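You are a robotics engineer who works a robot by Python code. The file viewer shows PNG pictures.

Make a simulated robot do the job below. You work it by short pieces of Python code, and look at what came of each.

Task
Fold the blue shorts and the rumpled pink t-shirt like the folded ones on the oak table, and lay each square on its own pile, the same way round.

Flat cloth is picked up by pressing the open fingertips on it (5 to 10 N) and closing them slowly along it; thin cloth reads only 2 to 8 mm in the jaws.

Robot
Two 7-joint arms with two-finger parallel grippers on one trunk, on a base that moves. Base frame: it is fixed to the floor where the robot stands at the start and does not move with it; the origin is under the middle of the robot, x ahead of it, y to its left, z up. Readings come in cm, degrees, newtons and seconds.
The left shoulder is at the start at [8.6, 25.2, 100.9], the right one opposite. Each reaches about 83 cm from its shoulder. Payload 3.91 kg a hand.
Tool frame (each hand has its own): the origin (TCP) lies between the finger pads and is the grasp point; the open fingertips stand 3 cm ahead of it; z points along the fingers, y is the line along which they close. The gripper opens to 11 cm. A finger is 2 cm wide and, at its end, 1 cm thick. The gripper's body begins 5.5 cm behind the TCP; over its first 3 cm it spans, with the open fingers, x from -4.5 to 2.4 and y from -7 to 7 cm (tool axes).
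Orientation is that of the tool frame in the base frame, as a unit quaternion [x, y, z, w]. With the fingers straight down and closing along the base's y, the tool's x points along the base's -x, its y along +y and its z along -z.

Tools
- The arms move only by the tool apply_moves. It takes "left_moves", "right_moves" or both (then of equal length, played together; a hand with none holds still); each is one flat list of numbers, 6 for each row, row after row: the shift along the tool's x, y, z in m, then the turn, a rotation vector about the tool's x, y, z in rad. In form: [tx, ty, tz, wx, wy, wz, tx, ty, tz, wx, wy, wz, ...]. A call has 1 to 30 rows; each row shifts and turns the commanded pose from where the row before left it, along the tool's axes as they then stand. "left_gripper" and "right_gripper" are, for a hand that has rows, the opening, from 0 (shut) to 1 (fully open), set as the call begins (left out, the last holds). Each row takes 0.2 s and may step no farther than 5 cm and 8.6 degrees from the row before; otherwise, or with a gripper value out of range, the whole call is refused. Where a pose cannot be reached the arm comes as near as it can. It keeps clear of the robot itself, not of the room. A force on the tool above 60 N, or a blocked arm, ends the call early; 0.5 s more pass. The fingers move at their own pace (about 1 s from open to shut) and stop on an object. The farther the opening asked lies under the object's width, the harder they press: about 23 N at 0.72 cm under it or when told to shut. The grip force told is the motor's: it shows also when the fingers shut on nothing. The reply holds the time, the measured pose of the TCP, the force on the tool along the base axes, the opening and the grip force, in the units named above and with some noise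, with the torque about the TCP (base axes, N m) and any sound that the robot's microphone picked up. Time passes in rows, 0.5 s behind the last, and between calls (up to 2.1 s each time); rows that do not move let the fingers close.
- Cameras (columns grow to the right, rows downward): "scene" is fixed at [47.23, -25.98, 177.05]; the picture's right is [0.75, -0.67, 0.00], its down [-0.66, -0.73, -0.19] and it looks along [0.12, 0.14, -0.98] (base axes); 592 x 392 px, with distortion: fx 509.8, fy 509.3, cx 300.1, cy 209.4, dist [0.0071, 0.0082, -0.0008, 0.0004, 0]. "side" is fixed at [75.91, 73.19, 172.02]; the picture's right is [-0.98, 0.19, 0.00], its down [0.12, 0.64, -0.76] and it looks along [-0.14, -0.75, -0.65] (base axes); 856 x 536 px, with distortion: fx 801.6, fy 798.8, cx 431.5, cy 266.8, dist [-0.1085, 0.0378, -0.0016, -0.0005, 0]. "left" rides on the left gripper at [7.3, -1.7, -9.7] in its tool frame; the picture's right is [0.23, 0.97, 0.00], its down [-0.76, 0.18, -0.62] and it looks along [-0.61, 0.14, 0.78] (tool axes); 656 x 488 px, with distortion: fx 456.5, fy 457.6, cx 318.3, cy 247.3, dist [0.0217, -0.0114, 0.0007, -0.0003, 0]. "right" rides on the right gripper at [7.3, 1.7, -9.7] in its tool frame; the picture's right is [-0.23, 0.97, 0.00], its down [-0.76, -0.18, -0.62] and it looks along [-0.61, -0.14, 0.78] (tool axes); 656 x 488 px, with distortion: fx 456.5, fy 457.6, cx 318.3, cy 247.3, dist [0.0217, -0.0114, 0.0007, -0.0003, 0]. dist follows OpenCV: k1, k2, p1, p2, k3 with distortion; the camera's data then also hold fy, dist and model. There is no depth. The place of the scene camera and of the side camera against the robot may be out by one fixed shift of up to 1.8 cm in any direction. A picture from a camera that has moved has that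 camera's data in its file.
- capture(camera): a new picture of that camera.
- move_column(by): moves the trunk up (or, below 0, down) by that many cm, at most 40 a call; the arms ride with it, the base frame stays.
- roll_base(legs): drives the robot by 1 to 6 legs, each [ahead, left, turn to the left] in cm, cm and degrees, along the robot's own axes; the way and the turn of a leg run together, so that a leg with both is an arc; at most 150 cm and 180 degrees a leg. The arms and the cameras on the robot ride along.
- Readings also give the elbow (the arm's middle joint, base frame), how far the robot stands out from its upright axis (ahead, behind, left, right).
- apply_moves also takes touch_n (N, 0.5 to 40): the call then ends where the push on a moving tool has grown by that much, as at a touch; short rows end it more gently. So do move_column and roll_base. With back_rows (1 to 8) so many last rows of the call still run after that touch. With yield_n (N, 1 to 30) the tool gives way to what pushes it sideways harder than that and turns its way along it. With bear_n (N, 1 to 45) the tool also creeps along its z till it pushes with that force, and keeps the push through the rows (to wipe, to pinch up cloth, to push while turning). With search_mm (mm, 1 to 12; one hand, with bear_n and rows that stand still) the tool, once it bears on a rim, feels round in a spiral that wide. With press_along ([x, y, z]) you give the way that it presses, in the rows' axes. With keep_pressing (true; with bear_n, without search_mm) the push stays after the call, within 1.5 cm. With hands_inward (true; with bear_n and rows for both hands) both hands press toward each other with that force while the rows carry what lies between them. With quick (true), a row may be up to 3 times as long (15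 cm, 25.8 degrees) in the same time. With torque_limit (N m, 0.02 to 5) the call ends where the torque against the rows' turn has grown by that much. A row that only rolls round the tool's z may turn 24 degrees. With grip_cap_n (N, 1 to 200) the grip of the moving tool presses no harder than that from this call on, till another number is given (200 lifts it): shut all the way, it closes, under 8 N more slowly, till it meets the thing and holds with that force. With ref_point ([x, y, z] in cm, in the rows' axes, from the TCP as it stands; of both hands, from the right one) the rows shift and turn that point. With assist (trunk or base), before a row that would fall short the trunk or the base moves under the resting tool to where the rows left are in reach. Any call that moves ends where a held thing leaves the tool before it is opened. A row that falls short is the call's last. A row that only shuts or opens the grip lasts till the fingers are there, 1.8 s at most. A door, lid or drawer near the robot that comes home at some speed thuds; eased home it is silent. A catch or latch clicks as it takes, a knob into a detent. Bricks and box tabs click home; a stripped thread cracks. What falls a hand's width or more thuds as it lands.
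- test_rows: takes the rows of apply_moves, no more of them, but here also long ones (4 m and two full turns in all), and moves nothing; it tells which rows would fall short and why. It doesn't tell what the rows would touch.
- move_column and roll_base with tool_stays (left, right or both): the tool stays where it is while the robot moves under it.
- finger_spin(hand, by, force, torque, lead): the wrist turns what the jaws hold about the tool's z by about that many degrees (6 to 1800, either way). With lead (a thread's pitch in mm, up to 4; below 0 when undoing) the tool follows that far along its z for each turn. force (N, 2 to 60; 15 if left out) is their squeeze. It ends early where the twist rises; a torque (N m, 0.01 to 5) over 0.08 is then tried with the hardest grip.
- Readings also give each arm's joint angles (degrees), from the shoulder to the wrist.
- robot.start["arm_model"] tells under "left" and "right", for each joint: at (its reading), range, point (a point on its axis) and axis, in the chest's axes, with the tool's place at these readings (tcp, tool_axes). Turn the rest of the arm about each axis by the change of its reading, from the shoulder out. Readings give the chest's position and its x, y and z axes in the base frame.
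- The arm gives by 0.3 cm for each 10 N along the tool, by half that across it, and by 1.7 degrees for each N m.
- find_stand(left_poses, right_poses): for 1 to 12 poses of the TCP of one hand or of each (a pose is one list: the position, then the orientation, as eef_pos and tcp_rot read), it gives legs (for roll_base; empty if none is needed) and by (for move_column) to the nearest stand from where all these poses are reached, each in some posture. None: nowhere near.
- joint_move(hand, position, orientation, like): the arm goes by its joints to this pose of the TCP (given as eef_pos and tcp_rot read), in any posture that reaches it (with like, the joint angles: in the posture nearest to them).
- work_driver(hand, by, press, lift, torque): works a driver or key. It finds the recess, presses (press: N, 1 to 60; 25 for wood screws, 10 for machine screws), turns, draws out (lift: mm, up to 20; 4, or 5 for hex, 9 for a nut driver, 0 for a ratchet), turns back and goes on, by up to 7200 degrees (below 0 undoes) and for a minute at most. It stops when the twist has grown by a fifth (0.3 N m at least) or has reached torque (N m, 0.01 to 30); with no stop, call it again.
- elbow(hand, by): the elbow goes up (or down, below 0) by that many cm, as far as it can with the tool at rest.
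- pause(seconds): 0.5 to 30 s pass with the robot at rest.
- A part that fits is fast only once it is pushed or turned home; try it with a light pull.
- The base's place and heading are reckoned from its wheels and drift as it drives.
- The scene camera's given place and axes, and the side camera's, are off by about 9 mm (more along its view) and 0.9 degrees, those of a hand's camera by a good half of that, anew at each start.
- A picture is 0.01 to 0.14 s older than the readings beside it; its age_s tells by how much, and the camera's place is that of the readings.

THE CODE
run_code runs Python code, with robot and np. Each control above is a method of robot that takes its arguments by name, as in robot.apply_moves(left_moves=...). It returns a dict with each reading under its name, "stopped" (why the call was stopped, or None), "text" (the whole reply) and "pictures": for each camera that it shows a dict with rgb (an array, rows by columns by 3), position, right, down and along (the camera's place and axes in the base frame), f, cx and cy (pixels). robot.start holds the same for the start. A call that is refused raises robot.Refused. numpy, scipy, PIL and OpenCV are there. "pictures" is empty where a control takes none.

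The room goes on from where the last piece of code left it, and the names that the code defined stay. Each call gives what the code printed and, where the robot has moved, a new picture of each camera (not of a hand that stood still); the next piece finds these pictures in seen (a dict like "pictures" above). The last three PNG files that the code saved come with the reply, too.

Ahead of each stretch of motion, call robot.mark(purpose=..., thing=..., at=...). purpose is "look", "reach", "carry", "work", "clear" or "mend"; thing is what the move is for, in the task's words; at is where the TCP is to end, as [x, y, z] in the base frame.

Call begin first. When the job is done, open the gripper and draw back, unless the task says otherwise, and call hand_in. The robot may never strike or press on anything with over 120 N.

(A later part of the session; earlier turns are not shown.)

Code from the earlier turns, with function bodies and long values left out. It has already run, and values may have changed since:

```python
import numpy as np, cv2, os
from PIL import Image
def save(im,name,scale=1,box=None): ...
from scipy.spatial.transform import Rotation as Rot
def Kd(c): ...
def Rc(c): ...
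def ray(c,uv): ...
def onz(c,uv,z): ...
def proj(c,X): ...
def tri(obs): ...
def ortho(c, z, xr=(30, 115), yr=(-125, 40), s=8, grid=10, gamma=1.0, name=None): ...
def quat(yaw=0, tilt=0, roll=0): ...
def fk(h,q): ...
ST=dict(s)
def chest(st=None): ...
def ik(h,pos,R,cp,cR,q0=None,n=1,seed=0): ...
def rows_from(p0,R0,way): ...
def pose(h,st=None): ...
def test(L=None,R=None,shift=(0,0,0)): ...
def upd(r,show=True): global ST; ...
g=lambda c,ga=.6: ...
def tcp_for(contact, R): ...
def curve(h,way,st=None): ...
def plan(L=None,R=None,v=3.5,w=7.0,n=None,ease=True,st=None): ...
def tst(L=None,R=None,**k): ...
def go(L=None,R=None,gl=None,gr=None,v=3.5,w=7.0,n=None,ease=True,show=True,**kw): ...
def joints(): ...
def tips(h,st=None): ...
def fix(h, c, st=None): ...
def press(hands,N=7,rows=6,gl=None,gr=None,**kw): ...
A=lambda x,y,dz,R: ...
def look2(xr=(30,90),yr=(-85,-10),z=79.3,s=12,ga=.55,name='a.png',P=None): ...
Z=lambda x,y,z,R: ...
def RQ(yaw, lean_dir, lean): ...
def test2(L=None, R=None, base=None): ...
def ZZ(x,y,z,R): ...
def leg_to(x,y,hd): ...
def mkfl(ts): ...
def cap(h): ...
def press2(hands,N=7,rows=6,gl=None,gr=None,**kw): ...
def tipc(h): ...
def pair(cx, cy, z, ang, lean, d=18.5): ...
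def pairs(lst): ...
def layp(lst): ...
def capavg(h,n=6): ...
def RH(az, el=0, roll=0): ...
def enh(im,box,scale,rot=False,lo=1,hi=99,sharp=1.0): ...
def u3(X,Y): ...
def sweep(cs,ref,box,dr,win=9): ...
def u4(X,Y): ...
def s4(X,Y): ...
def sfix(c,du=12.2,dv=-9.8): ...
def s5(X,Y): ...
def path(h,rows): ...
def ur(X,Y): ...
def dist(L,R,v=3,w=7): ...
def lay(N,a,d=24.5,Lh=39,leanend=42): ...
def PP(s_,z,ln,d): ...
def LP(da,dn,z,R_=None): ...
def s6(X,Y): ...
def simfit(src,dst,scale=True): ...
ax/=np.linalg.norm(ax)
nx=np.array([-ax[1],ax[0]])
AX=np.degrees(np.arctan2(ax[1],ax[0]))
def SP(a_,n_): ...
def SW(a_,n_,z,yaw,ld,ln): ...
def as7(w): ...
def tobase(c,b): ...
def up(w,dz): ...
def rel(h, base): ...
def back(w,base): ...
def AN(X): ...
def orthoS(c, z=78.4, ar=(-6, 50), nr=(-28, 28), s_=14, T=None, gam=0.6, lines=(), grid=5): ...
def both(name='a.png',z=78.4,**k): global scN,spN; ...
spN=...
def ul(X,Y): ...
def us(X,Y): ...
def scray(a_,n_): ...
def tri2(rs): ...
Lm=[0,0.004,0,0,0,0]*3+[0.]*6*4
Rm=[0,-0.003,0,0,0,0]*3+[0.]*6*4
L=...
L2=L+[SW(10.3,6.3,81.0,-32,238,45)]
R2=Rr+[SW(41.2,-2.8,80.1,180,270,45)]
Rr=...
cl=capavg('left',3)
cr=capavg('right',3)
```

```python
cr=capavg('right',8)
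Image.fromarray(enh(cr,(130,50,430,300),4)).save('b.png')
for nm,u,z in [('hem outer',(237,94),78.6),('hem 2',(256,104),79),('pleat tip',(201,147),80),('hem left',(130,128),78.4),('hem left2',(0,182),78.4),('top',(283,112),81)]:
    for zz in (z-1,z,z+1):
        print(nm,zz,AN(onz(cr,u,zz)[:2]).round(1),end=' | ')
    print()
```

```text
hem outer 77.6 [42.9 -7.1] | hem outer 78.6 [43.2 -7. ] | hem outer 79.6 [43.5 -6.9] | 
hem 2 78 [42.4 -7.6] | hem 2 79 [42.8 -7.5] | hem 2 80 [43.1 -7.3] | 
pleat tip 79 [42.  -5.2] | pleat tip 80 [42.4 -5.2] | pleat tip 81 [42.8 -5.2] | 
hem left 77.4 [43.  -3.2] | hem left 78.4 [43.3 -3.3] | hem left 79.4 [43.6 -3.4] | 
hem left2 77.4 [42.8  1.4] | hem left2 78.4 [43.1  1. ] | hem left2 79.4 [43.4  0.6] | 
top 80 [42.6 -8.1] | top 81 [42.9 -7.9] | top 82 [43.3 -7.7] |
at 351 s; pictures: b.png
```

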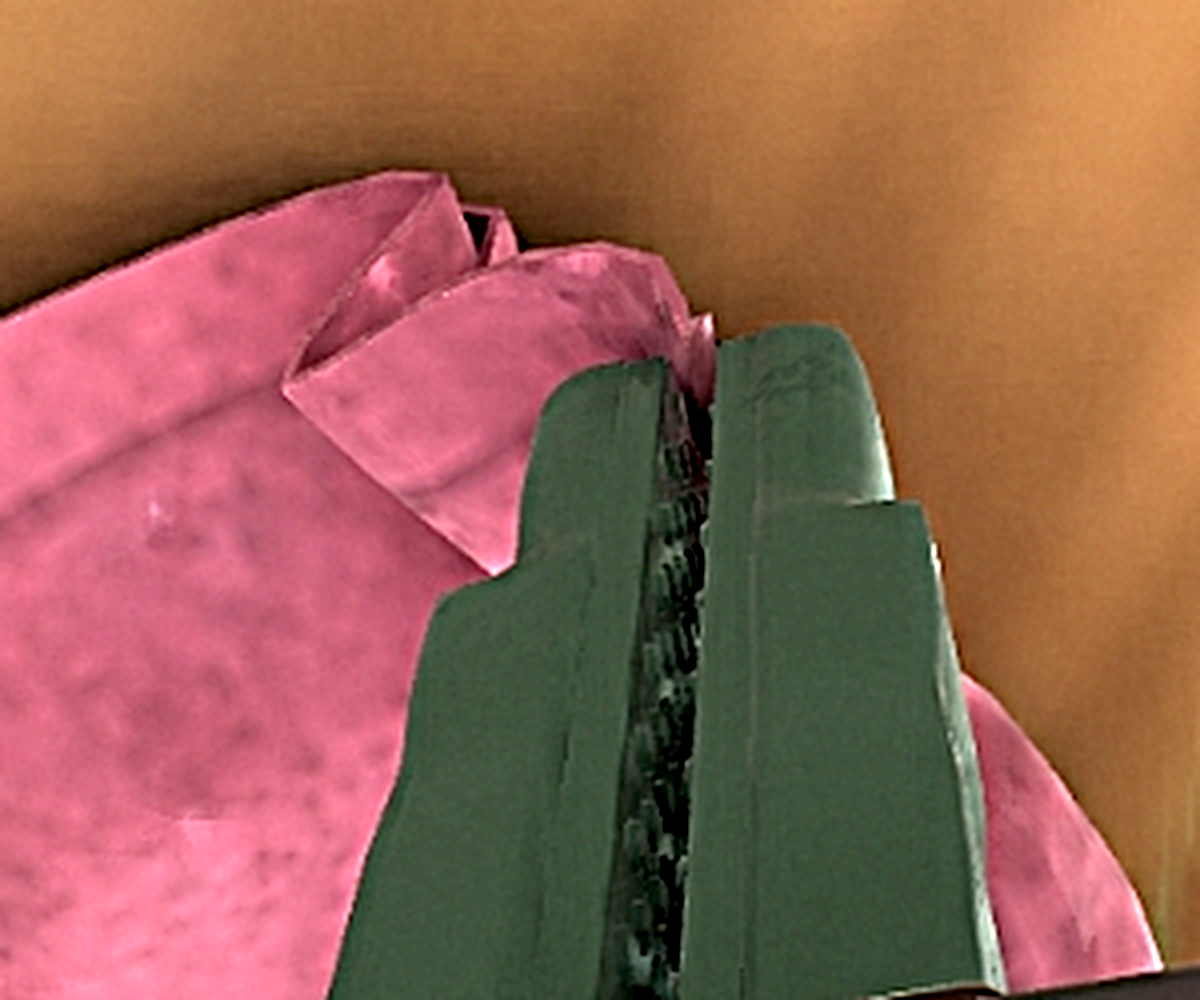

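```python
L=[SW(10.3,-2.6,86.9,-18,238,27),SW(10.3,3.0,82.4,-32,238,36)]
Rr=[SW(41.25,-6.0,81.7,180,270,31),SW(41.3,-3.9,80.8,180,270,39)]
t=tst(L,Rr,v=2.0,w=5);print(t)
if 'short' not in t: go(L,Rr,v=2.0,w=5)
both(s_=13,lines=(9.45,-7.85))
cl=capavg('left',3);cr=capavg('right',3)
Image.fromarray(np.hstack([enh(cl,(0,0,656,488),1.2),enh(cr,(0,0,656,488),1.2)])).save('b.png')
Image.fromarray(enh(spN,(250,150,560,380),4)).save('c.png')
```

```text
10 rows: every row is in reach
t 353.2 L [63.32, -23.55, 84.81] F[0.7, 0.4, -0.7] gap 0.25 g 22.7 | R [75.84, -51.63, 83.14] F[0.4, 0.8, 1.6] gap 0.25 g 22.9 | stopped: None
    ["left joints allow a turn about the tool's z of: [120.0, -230.0]", "right joints allow a turn about the tool's z of: [250.0, -90.0]", 'stops so far: 1']
at 353 s; pictures: scene, right, left, side, a.png, b.png, c.png
```

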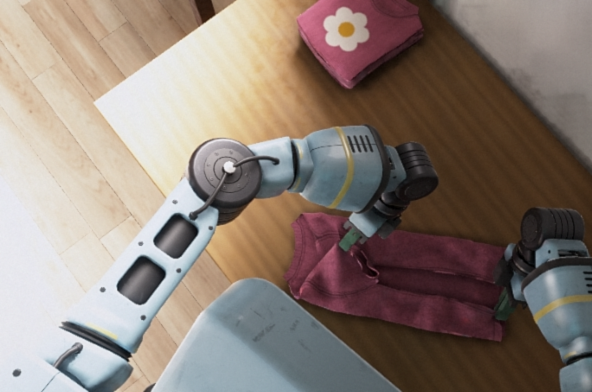

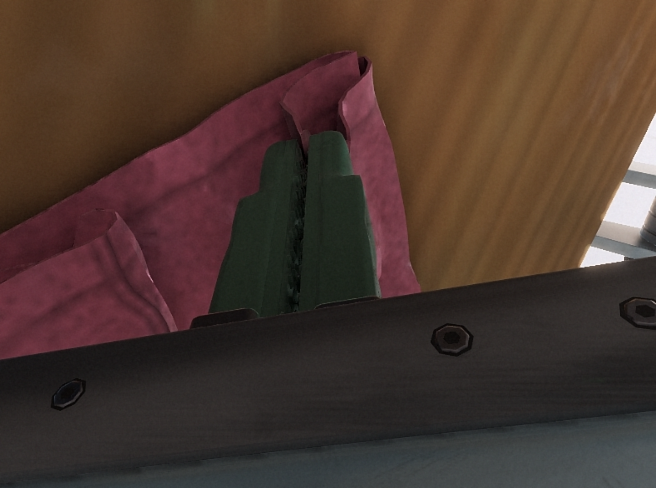

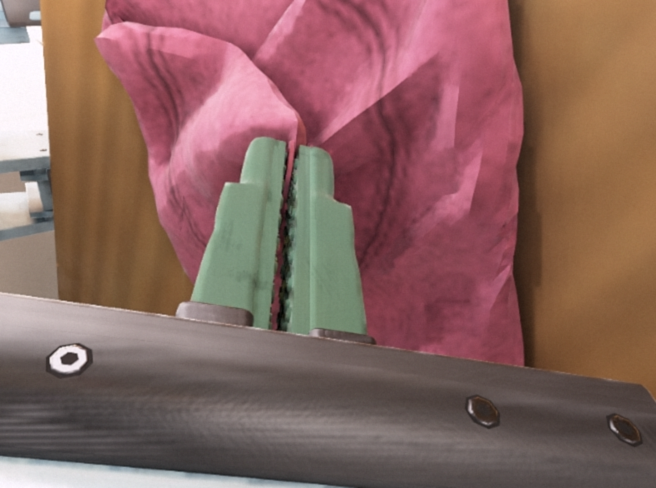

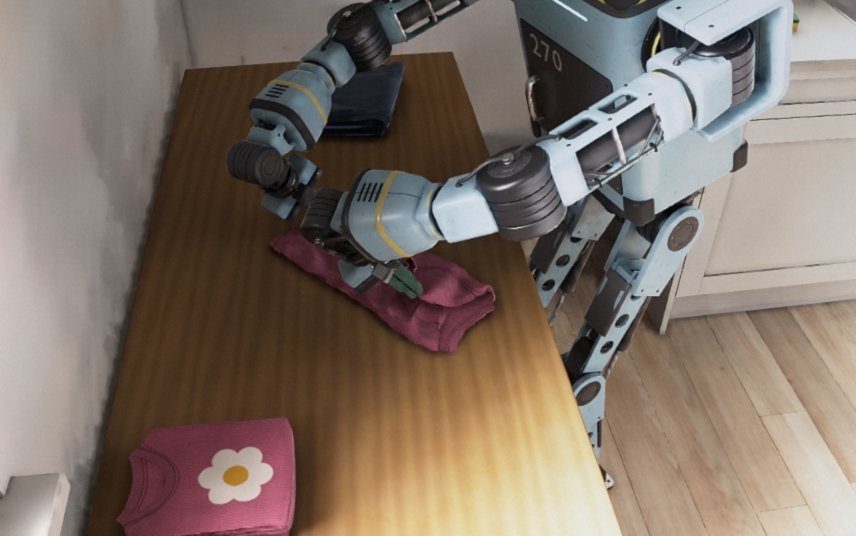

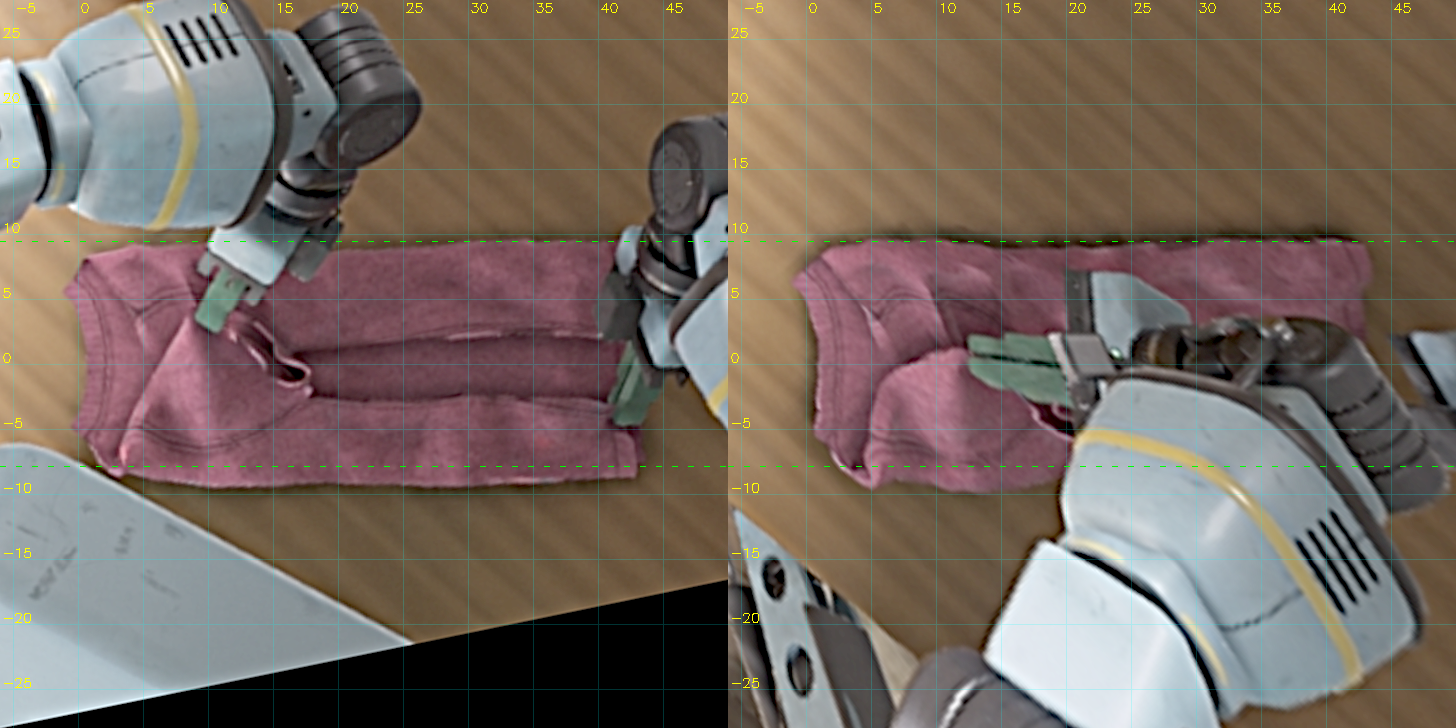

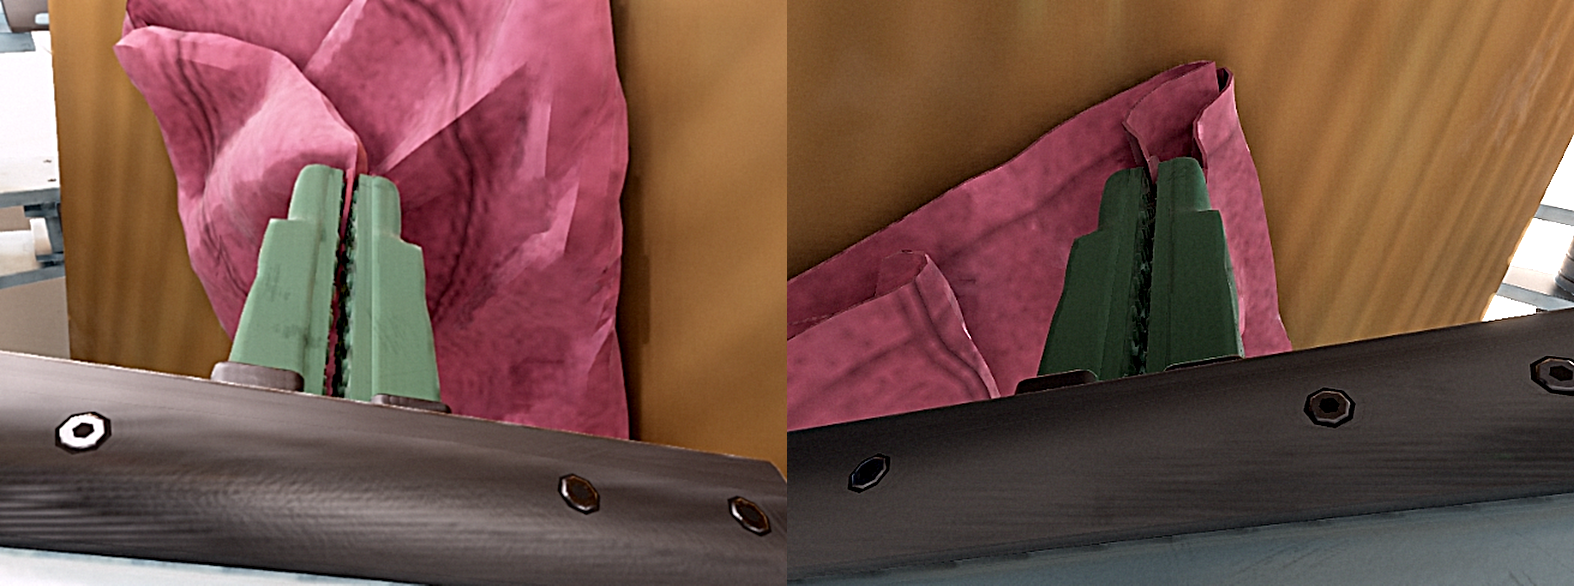

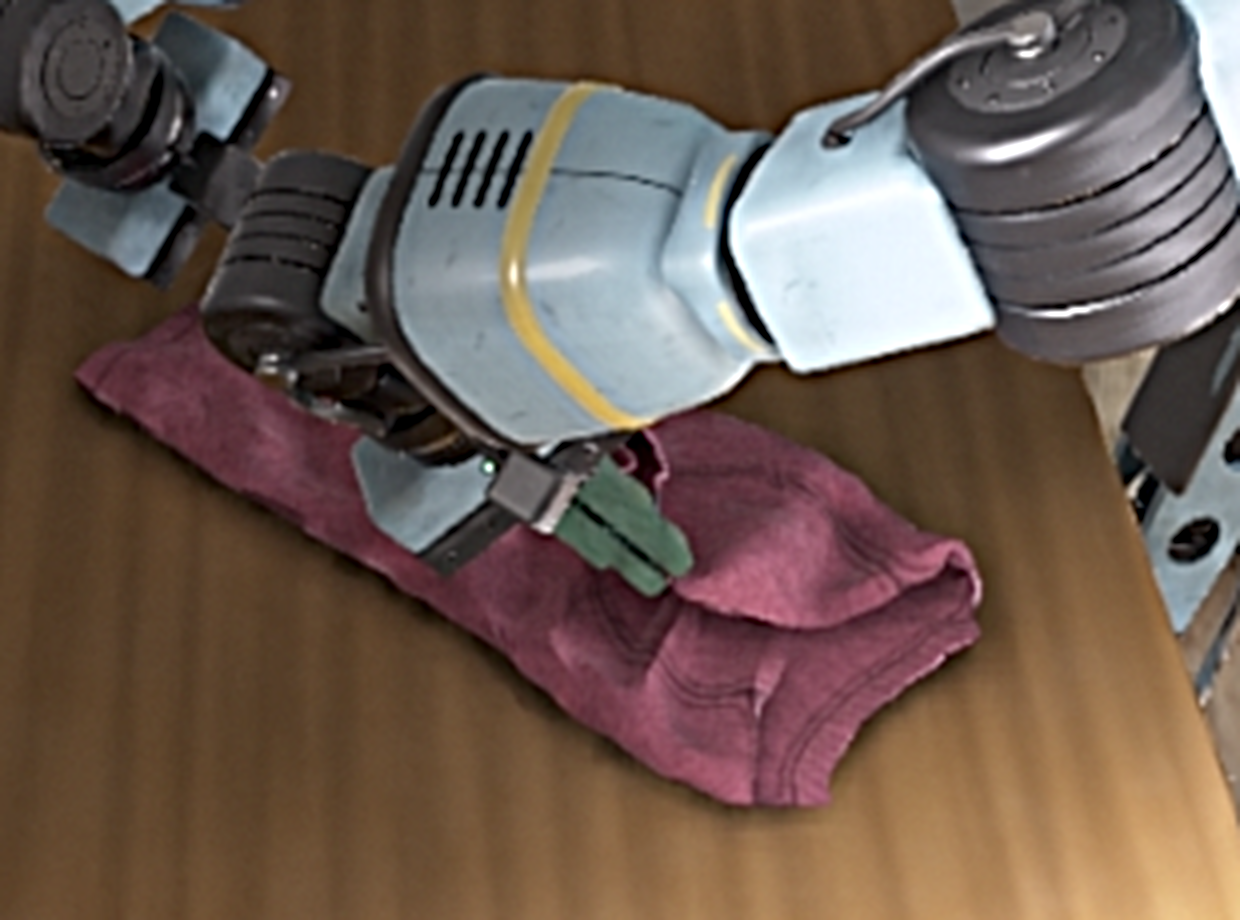

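```python
L=[SW(10.2,6.0,81.5,-32,238,45)]
for ln in (42,39,36,33):
    Rr=[SW(41.3,-1.9,80.3,180,270,ln)]
    t=tst(L,Rr,v=0.8,w=3);print(ln,t)
    if 'short' not in t: break
if 'short' not in t: go(L,Rr,v=0.8,w=3)
both(s_=13,lines=(9.45,-7.85))
cl=capavg('left',3);cr=capavg('right',3)
Image.fromarray(np.hstack([enh(cl,(0,0,656,488),1.2),enh(cr,(0,0,656,488),1.2)])).save('b.png')
Image.fromarray(enh(spN,(250,150,560,380),4)).save('c.png')
```

```text
42 7 rows: every row is in reach
t 355.3 L [66.12, -21.73, 83.64] F[0.3, 0.1, -0.2] gap 0.25 g 23.0 | R [77.43, -50.39, 82.61] F[0.5, 0.9, 1.8] gap 0.25 g 22.3 | stopped: None
    ["left joints allow a turn about the tool's z of: [100.0, -250.0]", "right joints allow a turn about the tool's z of: [0.0, 0.0]", 'stops so far: 1']
at 355 s; pictures: scene, right, left, side, a.png, b.png, c.png
```

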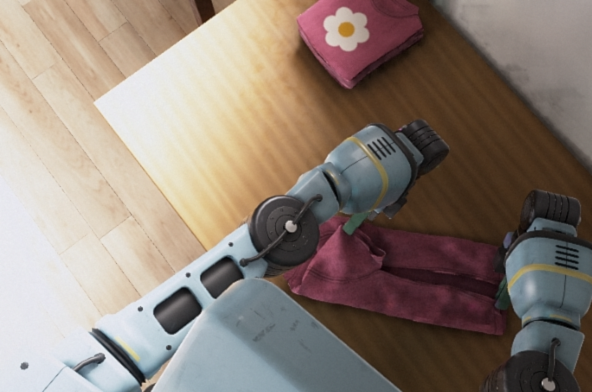

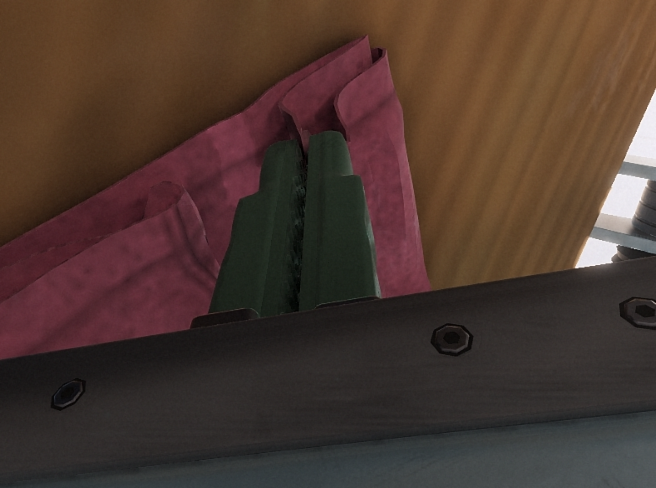

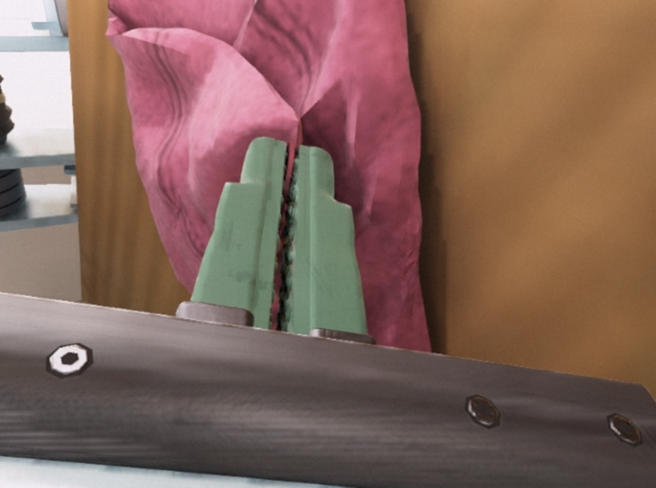

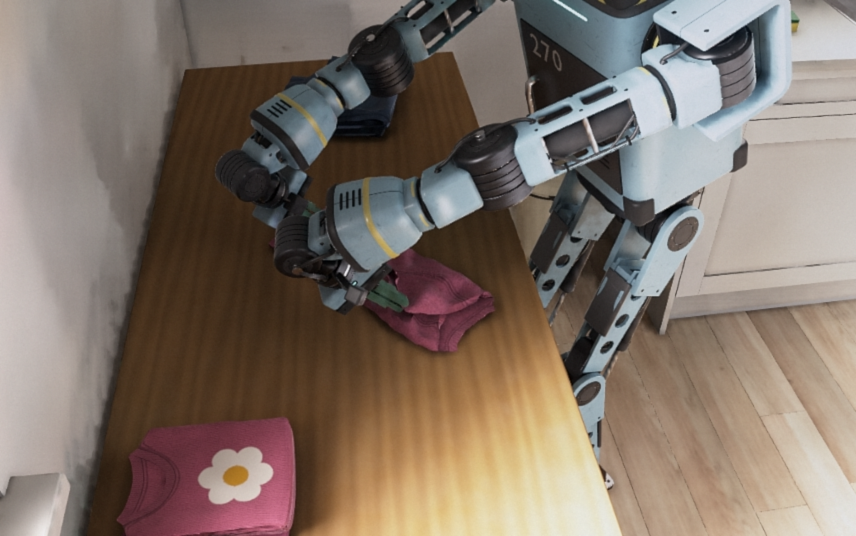

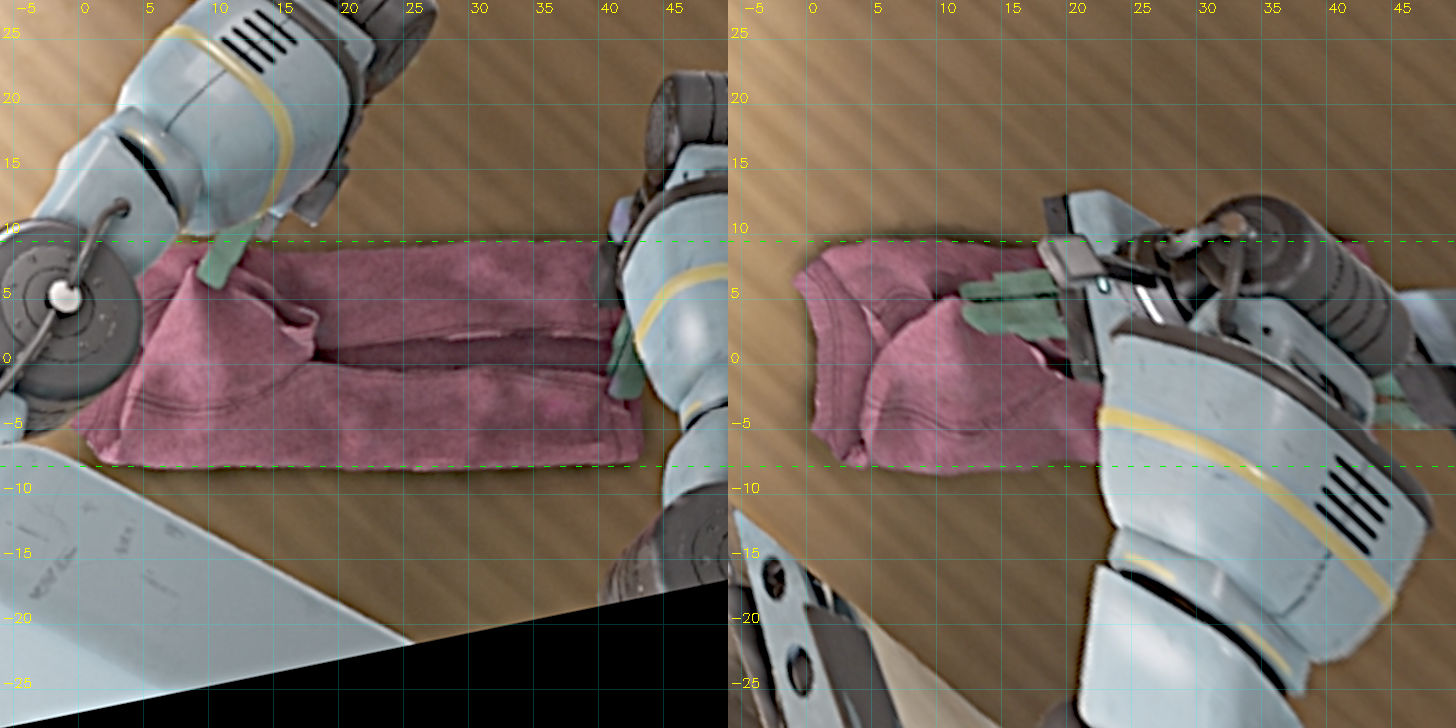

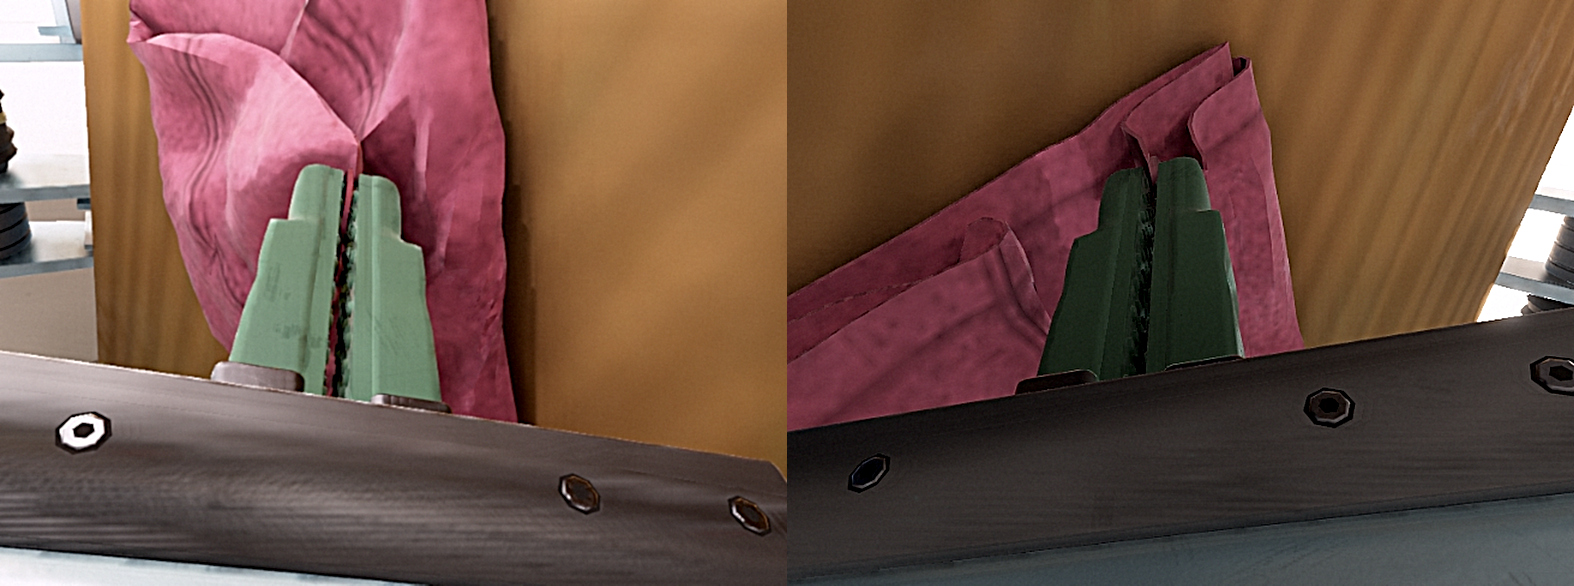

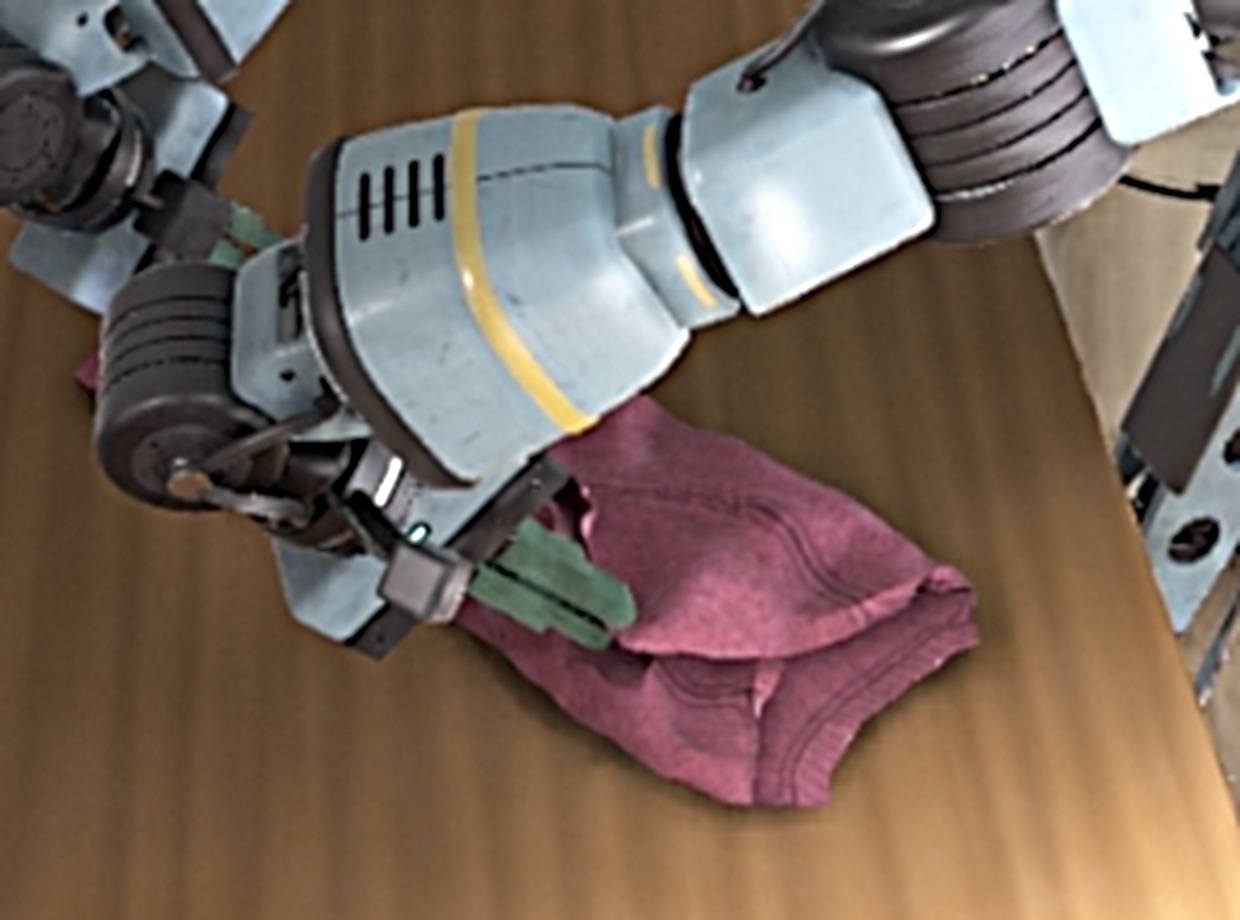

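```python
def PS(a_,z,lean,nl=7.3,nr_=-5.6,sp=0,da=(0,0)):
    # two hands across the strip, closing along a; lean>0: fingers point toward +a; sp: wrists splayed outward
    out=[]
    for sg,n_,d_ in((1,nl,da[0]),(-1,nr_,da[1])):
        R0=RQ(AX-90*sg,AX,0)
        Rs=Rot.from_rotvec(np.r_[ax,0]*np.radians(-sg*sp))
        Rl=Rot.from_rotvec(np.r_[nx,0]*np.radians(-lean))
        q=SP(a_+d_,n_);out.append(ZZ(q[0],q[1],z,Rl*Rs*R0))
    return out
l,r_=PS(41,78,30,sp=10)
for w in(l,r_):
    zz=w[1].apply([0,0,1]);xx=w[1].apply([1,0,0]);print('z a,n',zz[:2]@ax,zz[:2]@nx,zz[2],' cam n',xx[:2]@nx)
def seq(ws): return [w[0] for w in ws],[w[1] for w in ws]
for sp in(0,6,12):
    ws=[PS(41,96,0,nl=12,nr_=-10,sp=sp),PS(41,84,0,sp=sp),PS(41,78.4,0,sp=sp),PS(32,88,5,sp=sp),PS(22,96,15,sp=sp),PS(12,89,28,sp=sp),PS(3,81.5,40,sp=sp)]
    for b in[(18,-16,-35),(20,-22,-25),(16,-14,-30),(20,-28,-15)]:
        print(sp,b,test2(*seq(ws),base=b)[:420])
```

```text
z a,n 0.49240387650610395 -0.17364817766693022 -0.852868531952443  cam n 0.9848077530122079
z a,n 0.4924038765061042 0.17364817766693028 -0.8528685319524434  cam n -0.9848077530122081
0 (18, -16, -35) left hand would fall short: row 1, 2, 3, 4 (row 1: the arm is stretched; short by 25.6 cm and 38.0 degrees; another posture of the arm reaches the last pose; with assist the robot looks for a place from which the rows are in reach)
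right hand would fall short: row 1, 2, 3, 4, 7 (row 1: the arm is stretched; short by 10.3 cm and 20.0 degrees; no clear posture reaches the last pose from here; it does with the base 0.0 
0 (20, -22, -25) left hand would fall short: row 1, 2, 3, 4 (row 1: the arm is stretched; short by 23.4 cm and 40.0 degrees; another posture of the arm reaches the last pose; with assist the robot looks for a place from which the rows are in reach)
right hand would fall short: row 3, 7 (row 3: the arm is stretched; short by 1.9 cm and 0.0 degrees; no clear posture reaches the last pose from here; it does with the base 0.0 cm ahead an
0 (16, -14, -30) left hand would fall short: row 1, 2, 3, 4 (row 1: the arm is stretched; short by 32.5 cm and 45.0 degrees; another posture of the arm reaches the last pose; with assist the robot looks for a place from which the rows are in reach)
right hand would fall short: row 1, 2, 3, 4 (row 1: the arm is stretched; short by 18.8 cm and 43.0 degrees; another posture of the arm reaches the last pose; with assist the robot looks f
0 (20, -28, -15) left hand would fall short: row 1, 2, 3, 4 (row 1: the arm is stretched; short by 24.9 cm and 47.0 degrees; another posture of the arm reaches the last pose; with assist the robot looks for a place from which the rows are in reach)
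right hand would fall short: row 7 (row 7: the arm would meet the robot's body; short by 8.2 cm and 8.0 degrees; no clear posture reaches the last pose from here; it does with the base -7.
6 (18, -16, -35) left hand would fall short: row 1, 2, 3, 4 (row 1: the arm is stretched; short by 25.8 cm and 37.0 degrees; another posture of the arm reaches the last pose; with assist the robot looks for a place from which the rows are in reach)
right hand would fall short: row 2, 3, 4 (row 2: the arm is stretched; short by 12.8 cm and 0.0 degrees; no clear posture reaches the last pose from here; it does with the base 0.0 cm ahea
6 (20, -22, -25) left hand would fall short: row 1, 2, 3, 4 (row 1: the arm is stretched; short by 23.5 cm and 40.0 degrees; another posture of the arm reaches the last pose; with assist the robot looks for a place from which the rows are in reach)
right hand would fall short: row 7 (row 7: the arm would meet the robot's body; short by 5.0 cm and 5.0 degrees; no clear posture reaches the last pose from here; it does with the base 0.0
6 (16, -14, -30) left hand would fall short: row 1, 2, 3, 4 (row 1: the arm is stretched; short by 32.7 cm and 45.0 degrees; another posture of the arm reaches the last pose; with assist the robot looks for a place from which the rows are in reach)
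right hand would fall short: row 1, 2, 3, 4 (row 1: the arm is stretched; short by 3.4 cm and 8.0 degrees; another posture of the arm reaches the last pose; with assist the robot looks for
6 (20, -28, -15) left hand would fall short: row 1, 2, 3, 4 (row 1: the arm is stretched; short by 25.9 cm and 48.0 degrees; another posture of the arm reaches the last pose; with assist the robot looks for a place from which the rows are in reach)
right hand would fall short: row 7 (row 7: the arm would meet the robot's body; short by 6.6 cm and 6.0 degrees; no clear posture reaches the last pose from here; it does with the base 0.0
12 (18, -16, -35) left hand would fall short: row 1, 2, 3, 4 (row 1: the arm is stretched; short by 25.6 cm and 38.0 degrees; another posture of the arm reaches the last pose; with assist the robot looks for a place from which the rows are in reach)
right hand would fall short: row 2, 3, 4 (row 2: the arm is stretched; short by 8.6 cm and 0.0 degrees; another posture of the arm reaches the last pose; with assist the robot looks for a 
12 (20, -22, -25) left hand would fall short: row 1, 2, 3, 4 (row 1: the arm is stretched; short by 24.8 cm and 42.0 degrees; another posture of the arm reaches the last pose; with assist the robot looks for a place from which the rows are in reach)
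right hand would fall short: row 7 (row 7: the arm would meet the robot's body; short by 3.0 cm and 3.0 degrees; no clear posture reaches the last pose from here; it does with the base 0.0
12 (16, -14, -30) left hand would fall short: row 1, 2, 3, 4 (row 1: the arm is stretched; short by 32.8 cm and 45.0 degrees; another posture of the arm reaches the last pose; with assist the robot looks for a place from which the rows are in reach)
right hand would fall short: row 2, 3, 4 (row 2: the arm is stretched; short by 9.6 cm and 0.0 degrees; another posture of the arm reaches the last pose; with assist the robot looks for a 
12 (20, -28, -15) left hand would fall short: row 1, 2, 3, 4 (row 1: the arm is stretched; short by 26.1 cm and 48.0 degrees; another posture of the arm reaches the last pose; with assist the robot looks for a place from which the rows are in reach)
right hand would fall short: row 7 (row 7: the arm would meet the robot's body; short by 5.0 cm and 5.0 degrees; no clear posture reaches the last pose from here; it does with the base 0.0
at 355 s; pictures: scene, side
```

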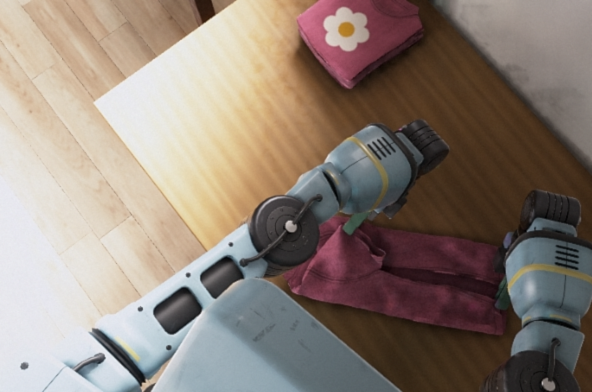

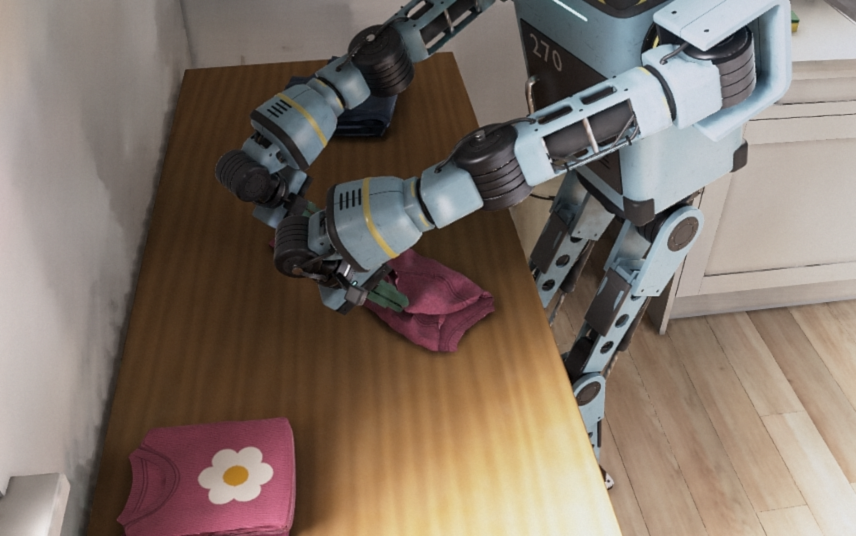

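```python
def wd(h,d,dz=0,unlean=0):
    p,R=pose(h);t=tipc(h);zz=R.apply([0,0,1]);k=np.cross(zz,[0,0,-1]);k/=np.linalg.norm(k)
    R2=Rot.from_rotvec(k*np.radians(unlean))*R;q=t-d*zz+[0,0,dz]
    return ZZ(*q,R2)
Lrel=[wd('left',1.5,-.2,0),wd('left',3.2,0,3),wd('left',5,2,16)]
Rrel=[wd('right',1.3,-.1,5),wd('right',2.8,0,10),wd('right',4.2,2,24)]
print(tst(Lrel,Rrel,v=1.5,w=5))
def test3(pre,ws,b):
    L_=pre[0]+[back(w[0],b) for w in ws];R_=pre[1]+[back(w[1],b) for w in ws]
    t=robot.test_rows(left_moves=rows_from(*pose('left'),L_),right_moves=rows_from(*pose('right'),R_))['text']
    import re
    return re.sub(r'; (with assist|no clear|another post|the last pose)[^)]*\)',')',t).replace('\n',' || ').replace('hand would fall short','')
for sp in(0,6,12):
    ws=[PS(30,92,0,nl=11,nr_=-9,sp=sp),PS(41,84,0,sp=sp),PS(41,78.4,0,sp=sp),PS(32,88,5,sp=sp),PS(22,96,15,sp=sp),PS(12,89,28,sp=sp),PS(3,81.5,40,sp=sp)]
    for b in[(18,-16,-35),(20,-22,-25),(22,-14,-40),(20,-28,-15),(24,-18,-30)]:
        print(sp,b,test3((Lrel,Rrel),ws,b))
print(ST['chest position'],ST['trunk travel left (down, up)'],ST['stands out'])
```

```text
8 rows: left hand would fall short: row 2 (row 2: the arm is stretched; short by 0.9 cm and 0.0 degrees; another posture of the arm reaches the last pose; with assist the robot looks for a place from which the rows are in reach)
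0 (18, -16, -35) left : row 1, 5, 6, 7 (row 1: the arm is stretched; short by 0.7 cm and 0.0 degrees) || right : row 5, 6, 7, 10 (row 5: the arm is stretched; short by 7.3 cm and 0.0 degrees)
0 (20, -22, -25) left : row 1, 5, 6, 7 (row 1: the arm is stretched; short by 0.7 cm and 0.0 degrees) || right : row 6, 10 (row 6: the arm is stretched; short by 1.9 cm and 0.0 degrees)
0 (22, -14, -40) left : row 1, 5, 6 (row 1: the arm is stretched; short by 0.7 cm and 0.0 degrees) || right : row 5, 6, 7, 10 (row 5: the arm is stretched; short by 5.7 cm and 0.0 degrees)
0 (20, -28, -15) left : row 1, 5, 6, 7 (row 1: the arm is stretched; short by 0.7 cm and 0.0 degrees) || right : row 10 (row 10: the arm would meet the robot's body; short by 8.2 cm and 8.0 degrees)
0 (24, -18, -30) left : row 1, 5, 6 (row 1: the arm is stretched; short by 0.7 cm and 0.0 degrees) || right : row 10 (row 10: the arm would meet the robot's body; short by 4.1 cm and 4.0 degrees)
6 (18, -16, -35) left : row 1, 5, 6, 7 (row 1: the arm is stretched; short by 0.7 cm and 0.0 degrees) || right : row 5, 6, 7 (row 5: the arm is stretched; short by 5.5 cm and 0.0 degrees)
6 (20, -22, -25) left : row 1, 5, 6, 7 (row 1: the arm is stretched; short by 0.7 cm and 0.0 degrees) || right : row 10 (row 10: the arm would meet the robot's body; short by 4.6 cm and 4.0 degrees)
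6 (22, -14, -40) left : row 1, 5, 6 (row 1: the arm is stretched; short by 0.7 cm and 0.0 degrees) || right : row 5, 6, 7 (row 5: the arm is stretched; short by 4.0 cm and 0.0 degrees)
6 (20, -28, -15) left : row 1, 5, 6, 7 (row 1: the arm is stretched; short by 0.7 cm and 0.0 degrees) || right : row 10 (row 10: the arm would meet the robot's body; short by 6.2 cm and 6.0 degrees)
6 (24, -18, -30) left : row 1, 5, 6 (row 1: the arm is stretched; short by 0.7 cm and 0.0 degrees) || right : row 10 (row 10: the arm would meet the robot's body; short by 1.7 cm and 2.0 degrees)
12 (18, -16, -35) left : row 1, 5, 6, 7 (row 1: the arm is stretched; short by 0.7 cm and 0.0 degrees) || right : row 5, 6, 7 (row 5: the arm is stretched; short by 3.9 cm and 0.0 degrees)
12 (20, -22, -25) left : row 1, 5, 6, 7 (row 1: the arm is stretched; short by 0.7 cm and 0.0 degrees) || right : row 10 (row 10: the arm would meet the robot's body; short by 2.6 cm and 2.0 degrees)
12 (22, -14, -40) left : row 1, 5, 6, 7 (row 1: the arm is stretched; short by 0.7 cm and 0.0 degrees) || right : row 5, 6, 7 (row 5: the arm is stretched; short by 2.7 cm and 0.0 degrees)
12 (20, -28, -15) left : row 1, 5, 6, 7 (row 1: the arm is stretched; short by 0.7 cm and 0.0 degrees) || right : row 10 (row 10: the arm would meet the robot's body; short by 4.8 cm and 5.0 degrees)
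12 (24, -18, -30) left : row 1, 5, 6, 7 (row 1: the arm is stretched; short by 0.7 cm and 0.0 degrees)
[25.25, -42.34, 123.17] [-48.0, 3.4] [67.0, 28.0, 31.0, 31.0]
at 355 s; pictures: scene, side
```

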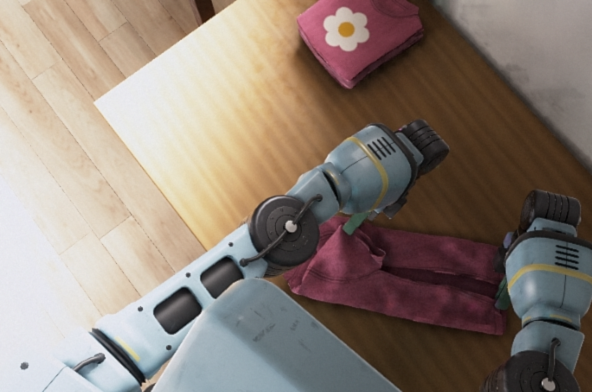

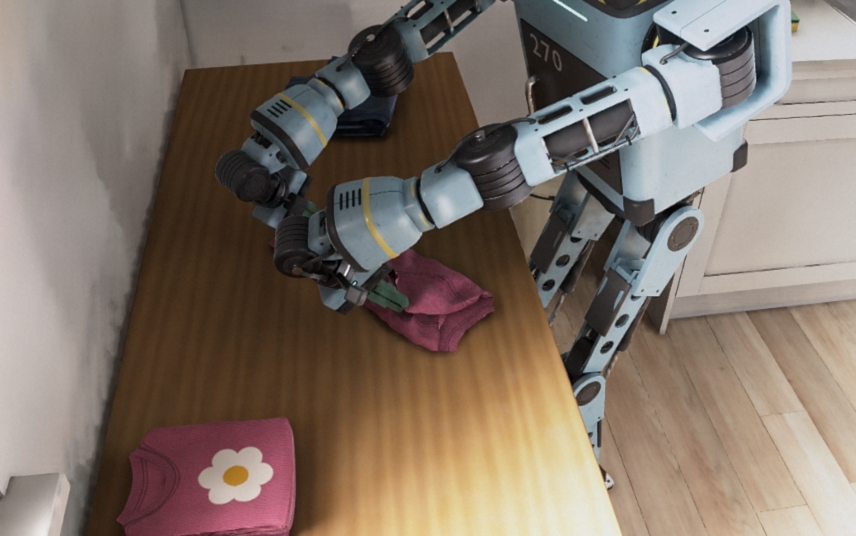

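```python
import re
Lrel=[wd('left',1.3,-.2,4),wd('left',3.0,0,9),wd('left',4.6,2,22)]
print(tst(Lrel,Rrel,v=1.5,w=5))
def test4(pre,stages):
    L_=list(pre[0]);R_=list(pre[1])
    for ws,b in stages:
        L_+=[back(w[0],b) for w in ws];R_+=[back(w[1],b) for w in ws]
    t=robot.test_rows(left_moves=rows_from(*pose('left'),L_),right_moves=rows_from(*pose('right'),R_))['text']
    return re.sub(r'; (with assist|no clear|another post|the last pose)[^)]*\)',')',t).replace('\n',' || ').replace('hand would fall short','')
for sp in(0,6):
  for b1 in[(25,-40,-15),(25,-42,-20),(25,-38,-25),(25,-44,-10),(24,-46,-15),(24,-46,-25)]:
    D=22;b2=(b1[0]-D*ax[0],b1[1]-D*ax[1],b1[2])
    s1=[PS(36,90,0,nl=11,nr_=-9,sp=sp),PS(41.5,84,-8,sp=sp),PS(41.5,78.4,-8,sp=sp),PS(32,90,5,sp=sp)]
    s2=[PS(10,88,20,sp=sp),PS(3,81.5,40,sp=sp),PS(0,86,35,sp=sp)]
    print(sp,b1,np.round(b2,1),test4((Lrel,Rrel),[(s1,b1),(s2,b2)]))
```

```text
8 rows: every row is in reach
0 (25, -40, -15) [ 12.  -22.2 -15. ] right : row 9, 10 (row 9: the arm would meet the robot's body; short by 2.1 cm and 4.0 degrees)
0 (25, -42, -20) [ 12.  -24.2 -20. ] right : row 9, 10 (row 9: the arm would meet the robot's body; short by 6.8 cm and 13.0 degrees)
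0 (25, -38, -25) [ 12.  -20.2 -25. ] right : row 9, 10 (row 9: the arm would meet the robot's body; short by 5.2 cm and 10.0 degrees)
0 (25, -44, -10) [ 12.  -26.2 -10. ] right : row 9, 10 (row 9: the arm would meet the robot's body; short by 3.2 cm and 6.0 degrees)
0 (24, -46, -15) [ 11.  -28.2 -15. ] right : row 9, 10 (row 9: the arm would meet the robot's body; short by 8.1 cm and 15.0 degrees)
0 (24, -46, -25) [ 11.  -28.2 -25. ] right : row 5, 6, 7, 8, 9, 10 (row 5: the arm would meet the robot's body; short by 0.6 cm and 1.0 degrees)
6 (25, -40, -15) [ 12.  -22.2 -15. ] left : row 6 (row 6: the arm is stretched; short by 1.3 cm and 0.0 degrees) || right : row 9 (row 9: the arm would meet the robot's body; short by 0.5 cm and 1.0 degrees)
6 (25, -42, -20) [ 12.  -24.2 -20. ] right : row 9, 10 (row 9: the arm would meet the robot's body; short by 4.7 cm and 9.0 degrees)
6 (25, -38, -25) [ 12.  -20.2 -25. ] right : row 9, 10 (row 9: the arm would meet the robot's body; short by 3.4 cm and 6.0 degrees)
6 (25, -44, -10) [ 12.  -26.2 -10. ] left : row 6 (row 6: the arm is stretched; short by 2.2 cm and 0.0 degrees) || right : row 9, 10 (row 9: the arm would meet the robot's body; short by 1.8 cm and 3.0 degrees)
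6 (24, -46, -15) [ 11.  -28.2 -15. ] right : row 9, 10 (row 9: the arm would meet the robot's body; short by 6.2 cm and 12.0 degrees)
6 (24, -46, -25) [ 11.  -28.2 -25. ] right : row 8, 9, 10 (row 8: the arm would meet the robot's body; short by 1.2 cm and 7.0 degrees)
at 355 s; pictures: scene, side
```

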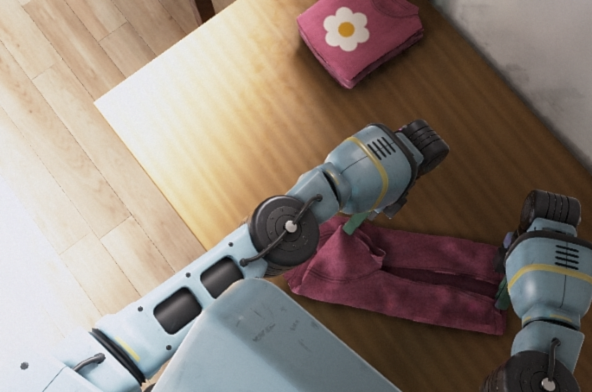

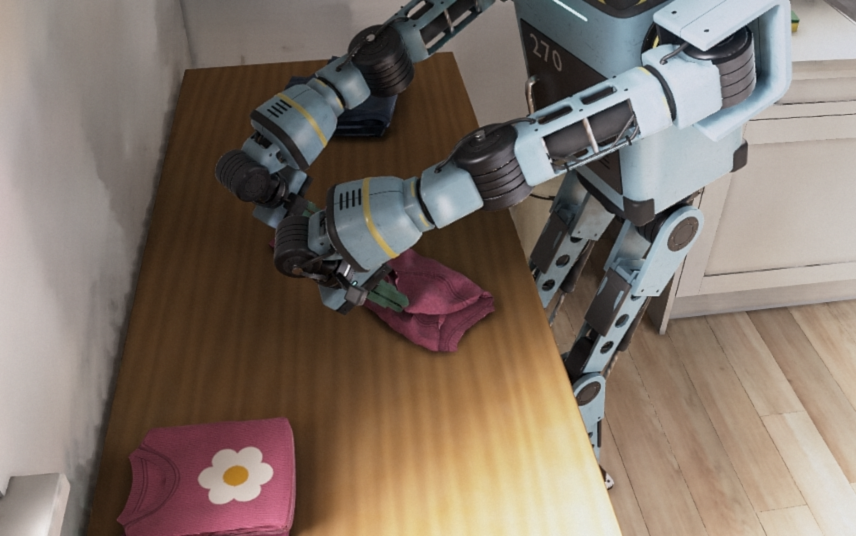

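```python
robot.mark(purpose='clear',thing='pink t-shirt: near side fold',at=[float(x) for x in Lrel[-1][0].round(1)])
upd(robot.apply_moves(left_moves=[0.]*6,right_moves=[0.]*6,left_gripper=1.4/11,right_gripper=1.4/11))
go(Lrel,Rrel,v=1.5,w=5)
both(s_=13,lines=(9.45,-7.85))
cl=capavg('left',3);cr=capavg('right',3)
Image.fromarray(np.hstack([enh(cl,(0,0,656,488),1.2),enh(cr,(0,0,656,488),1.2)])).save('b.png')
Image.fromarray(enh(spN,(250,150,560,380),4)).save('c.png')
```

```text
t 356.3 L [66.1, -21.69, 83.62] F[0.3, 0.4, -0.3] gap 1.36 g 0.1 | R [77.4, -50.42, 82.67] F[0.4, 0.9, 1.5] gap 1.43 g 0.1 | stopped: None
    ["left joints allow a turn about the tool's z of: [100.0, -250.0]", "right joints allow a turn about the tool's z of: [0.0, 0.0]", 'stops so far: 1']
t 358.4 L [68.45, -21.57, 89.54] F[0.3, 0.1, -0.1] gap 1.36 g 0.0 | R [79.02, -49.31, 88.26] F[-0.1, 0.3, 0.9] gap 1.43 g 0.0 | stopped: None
    ["left joints allow a turn about the tool's z of: [120.0, -230.0]", "right joints allow a turn about the tool's z of: [240.0, -100.0]", 'stops so far: 1']
at 358 s; pictures: scene, right, left, side, a.png, b.png, c.png
```

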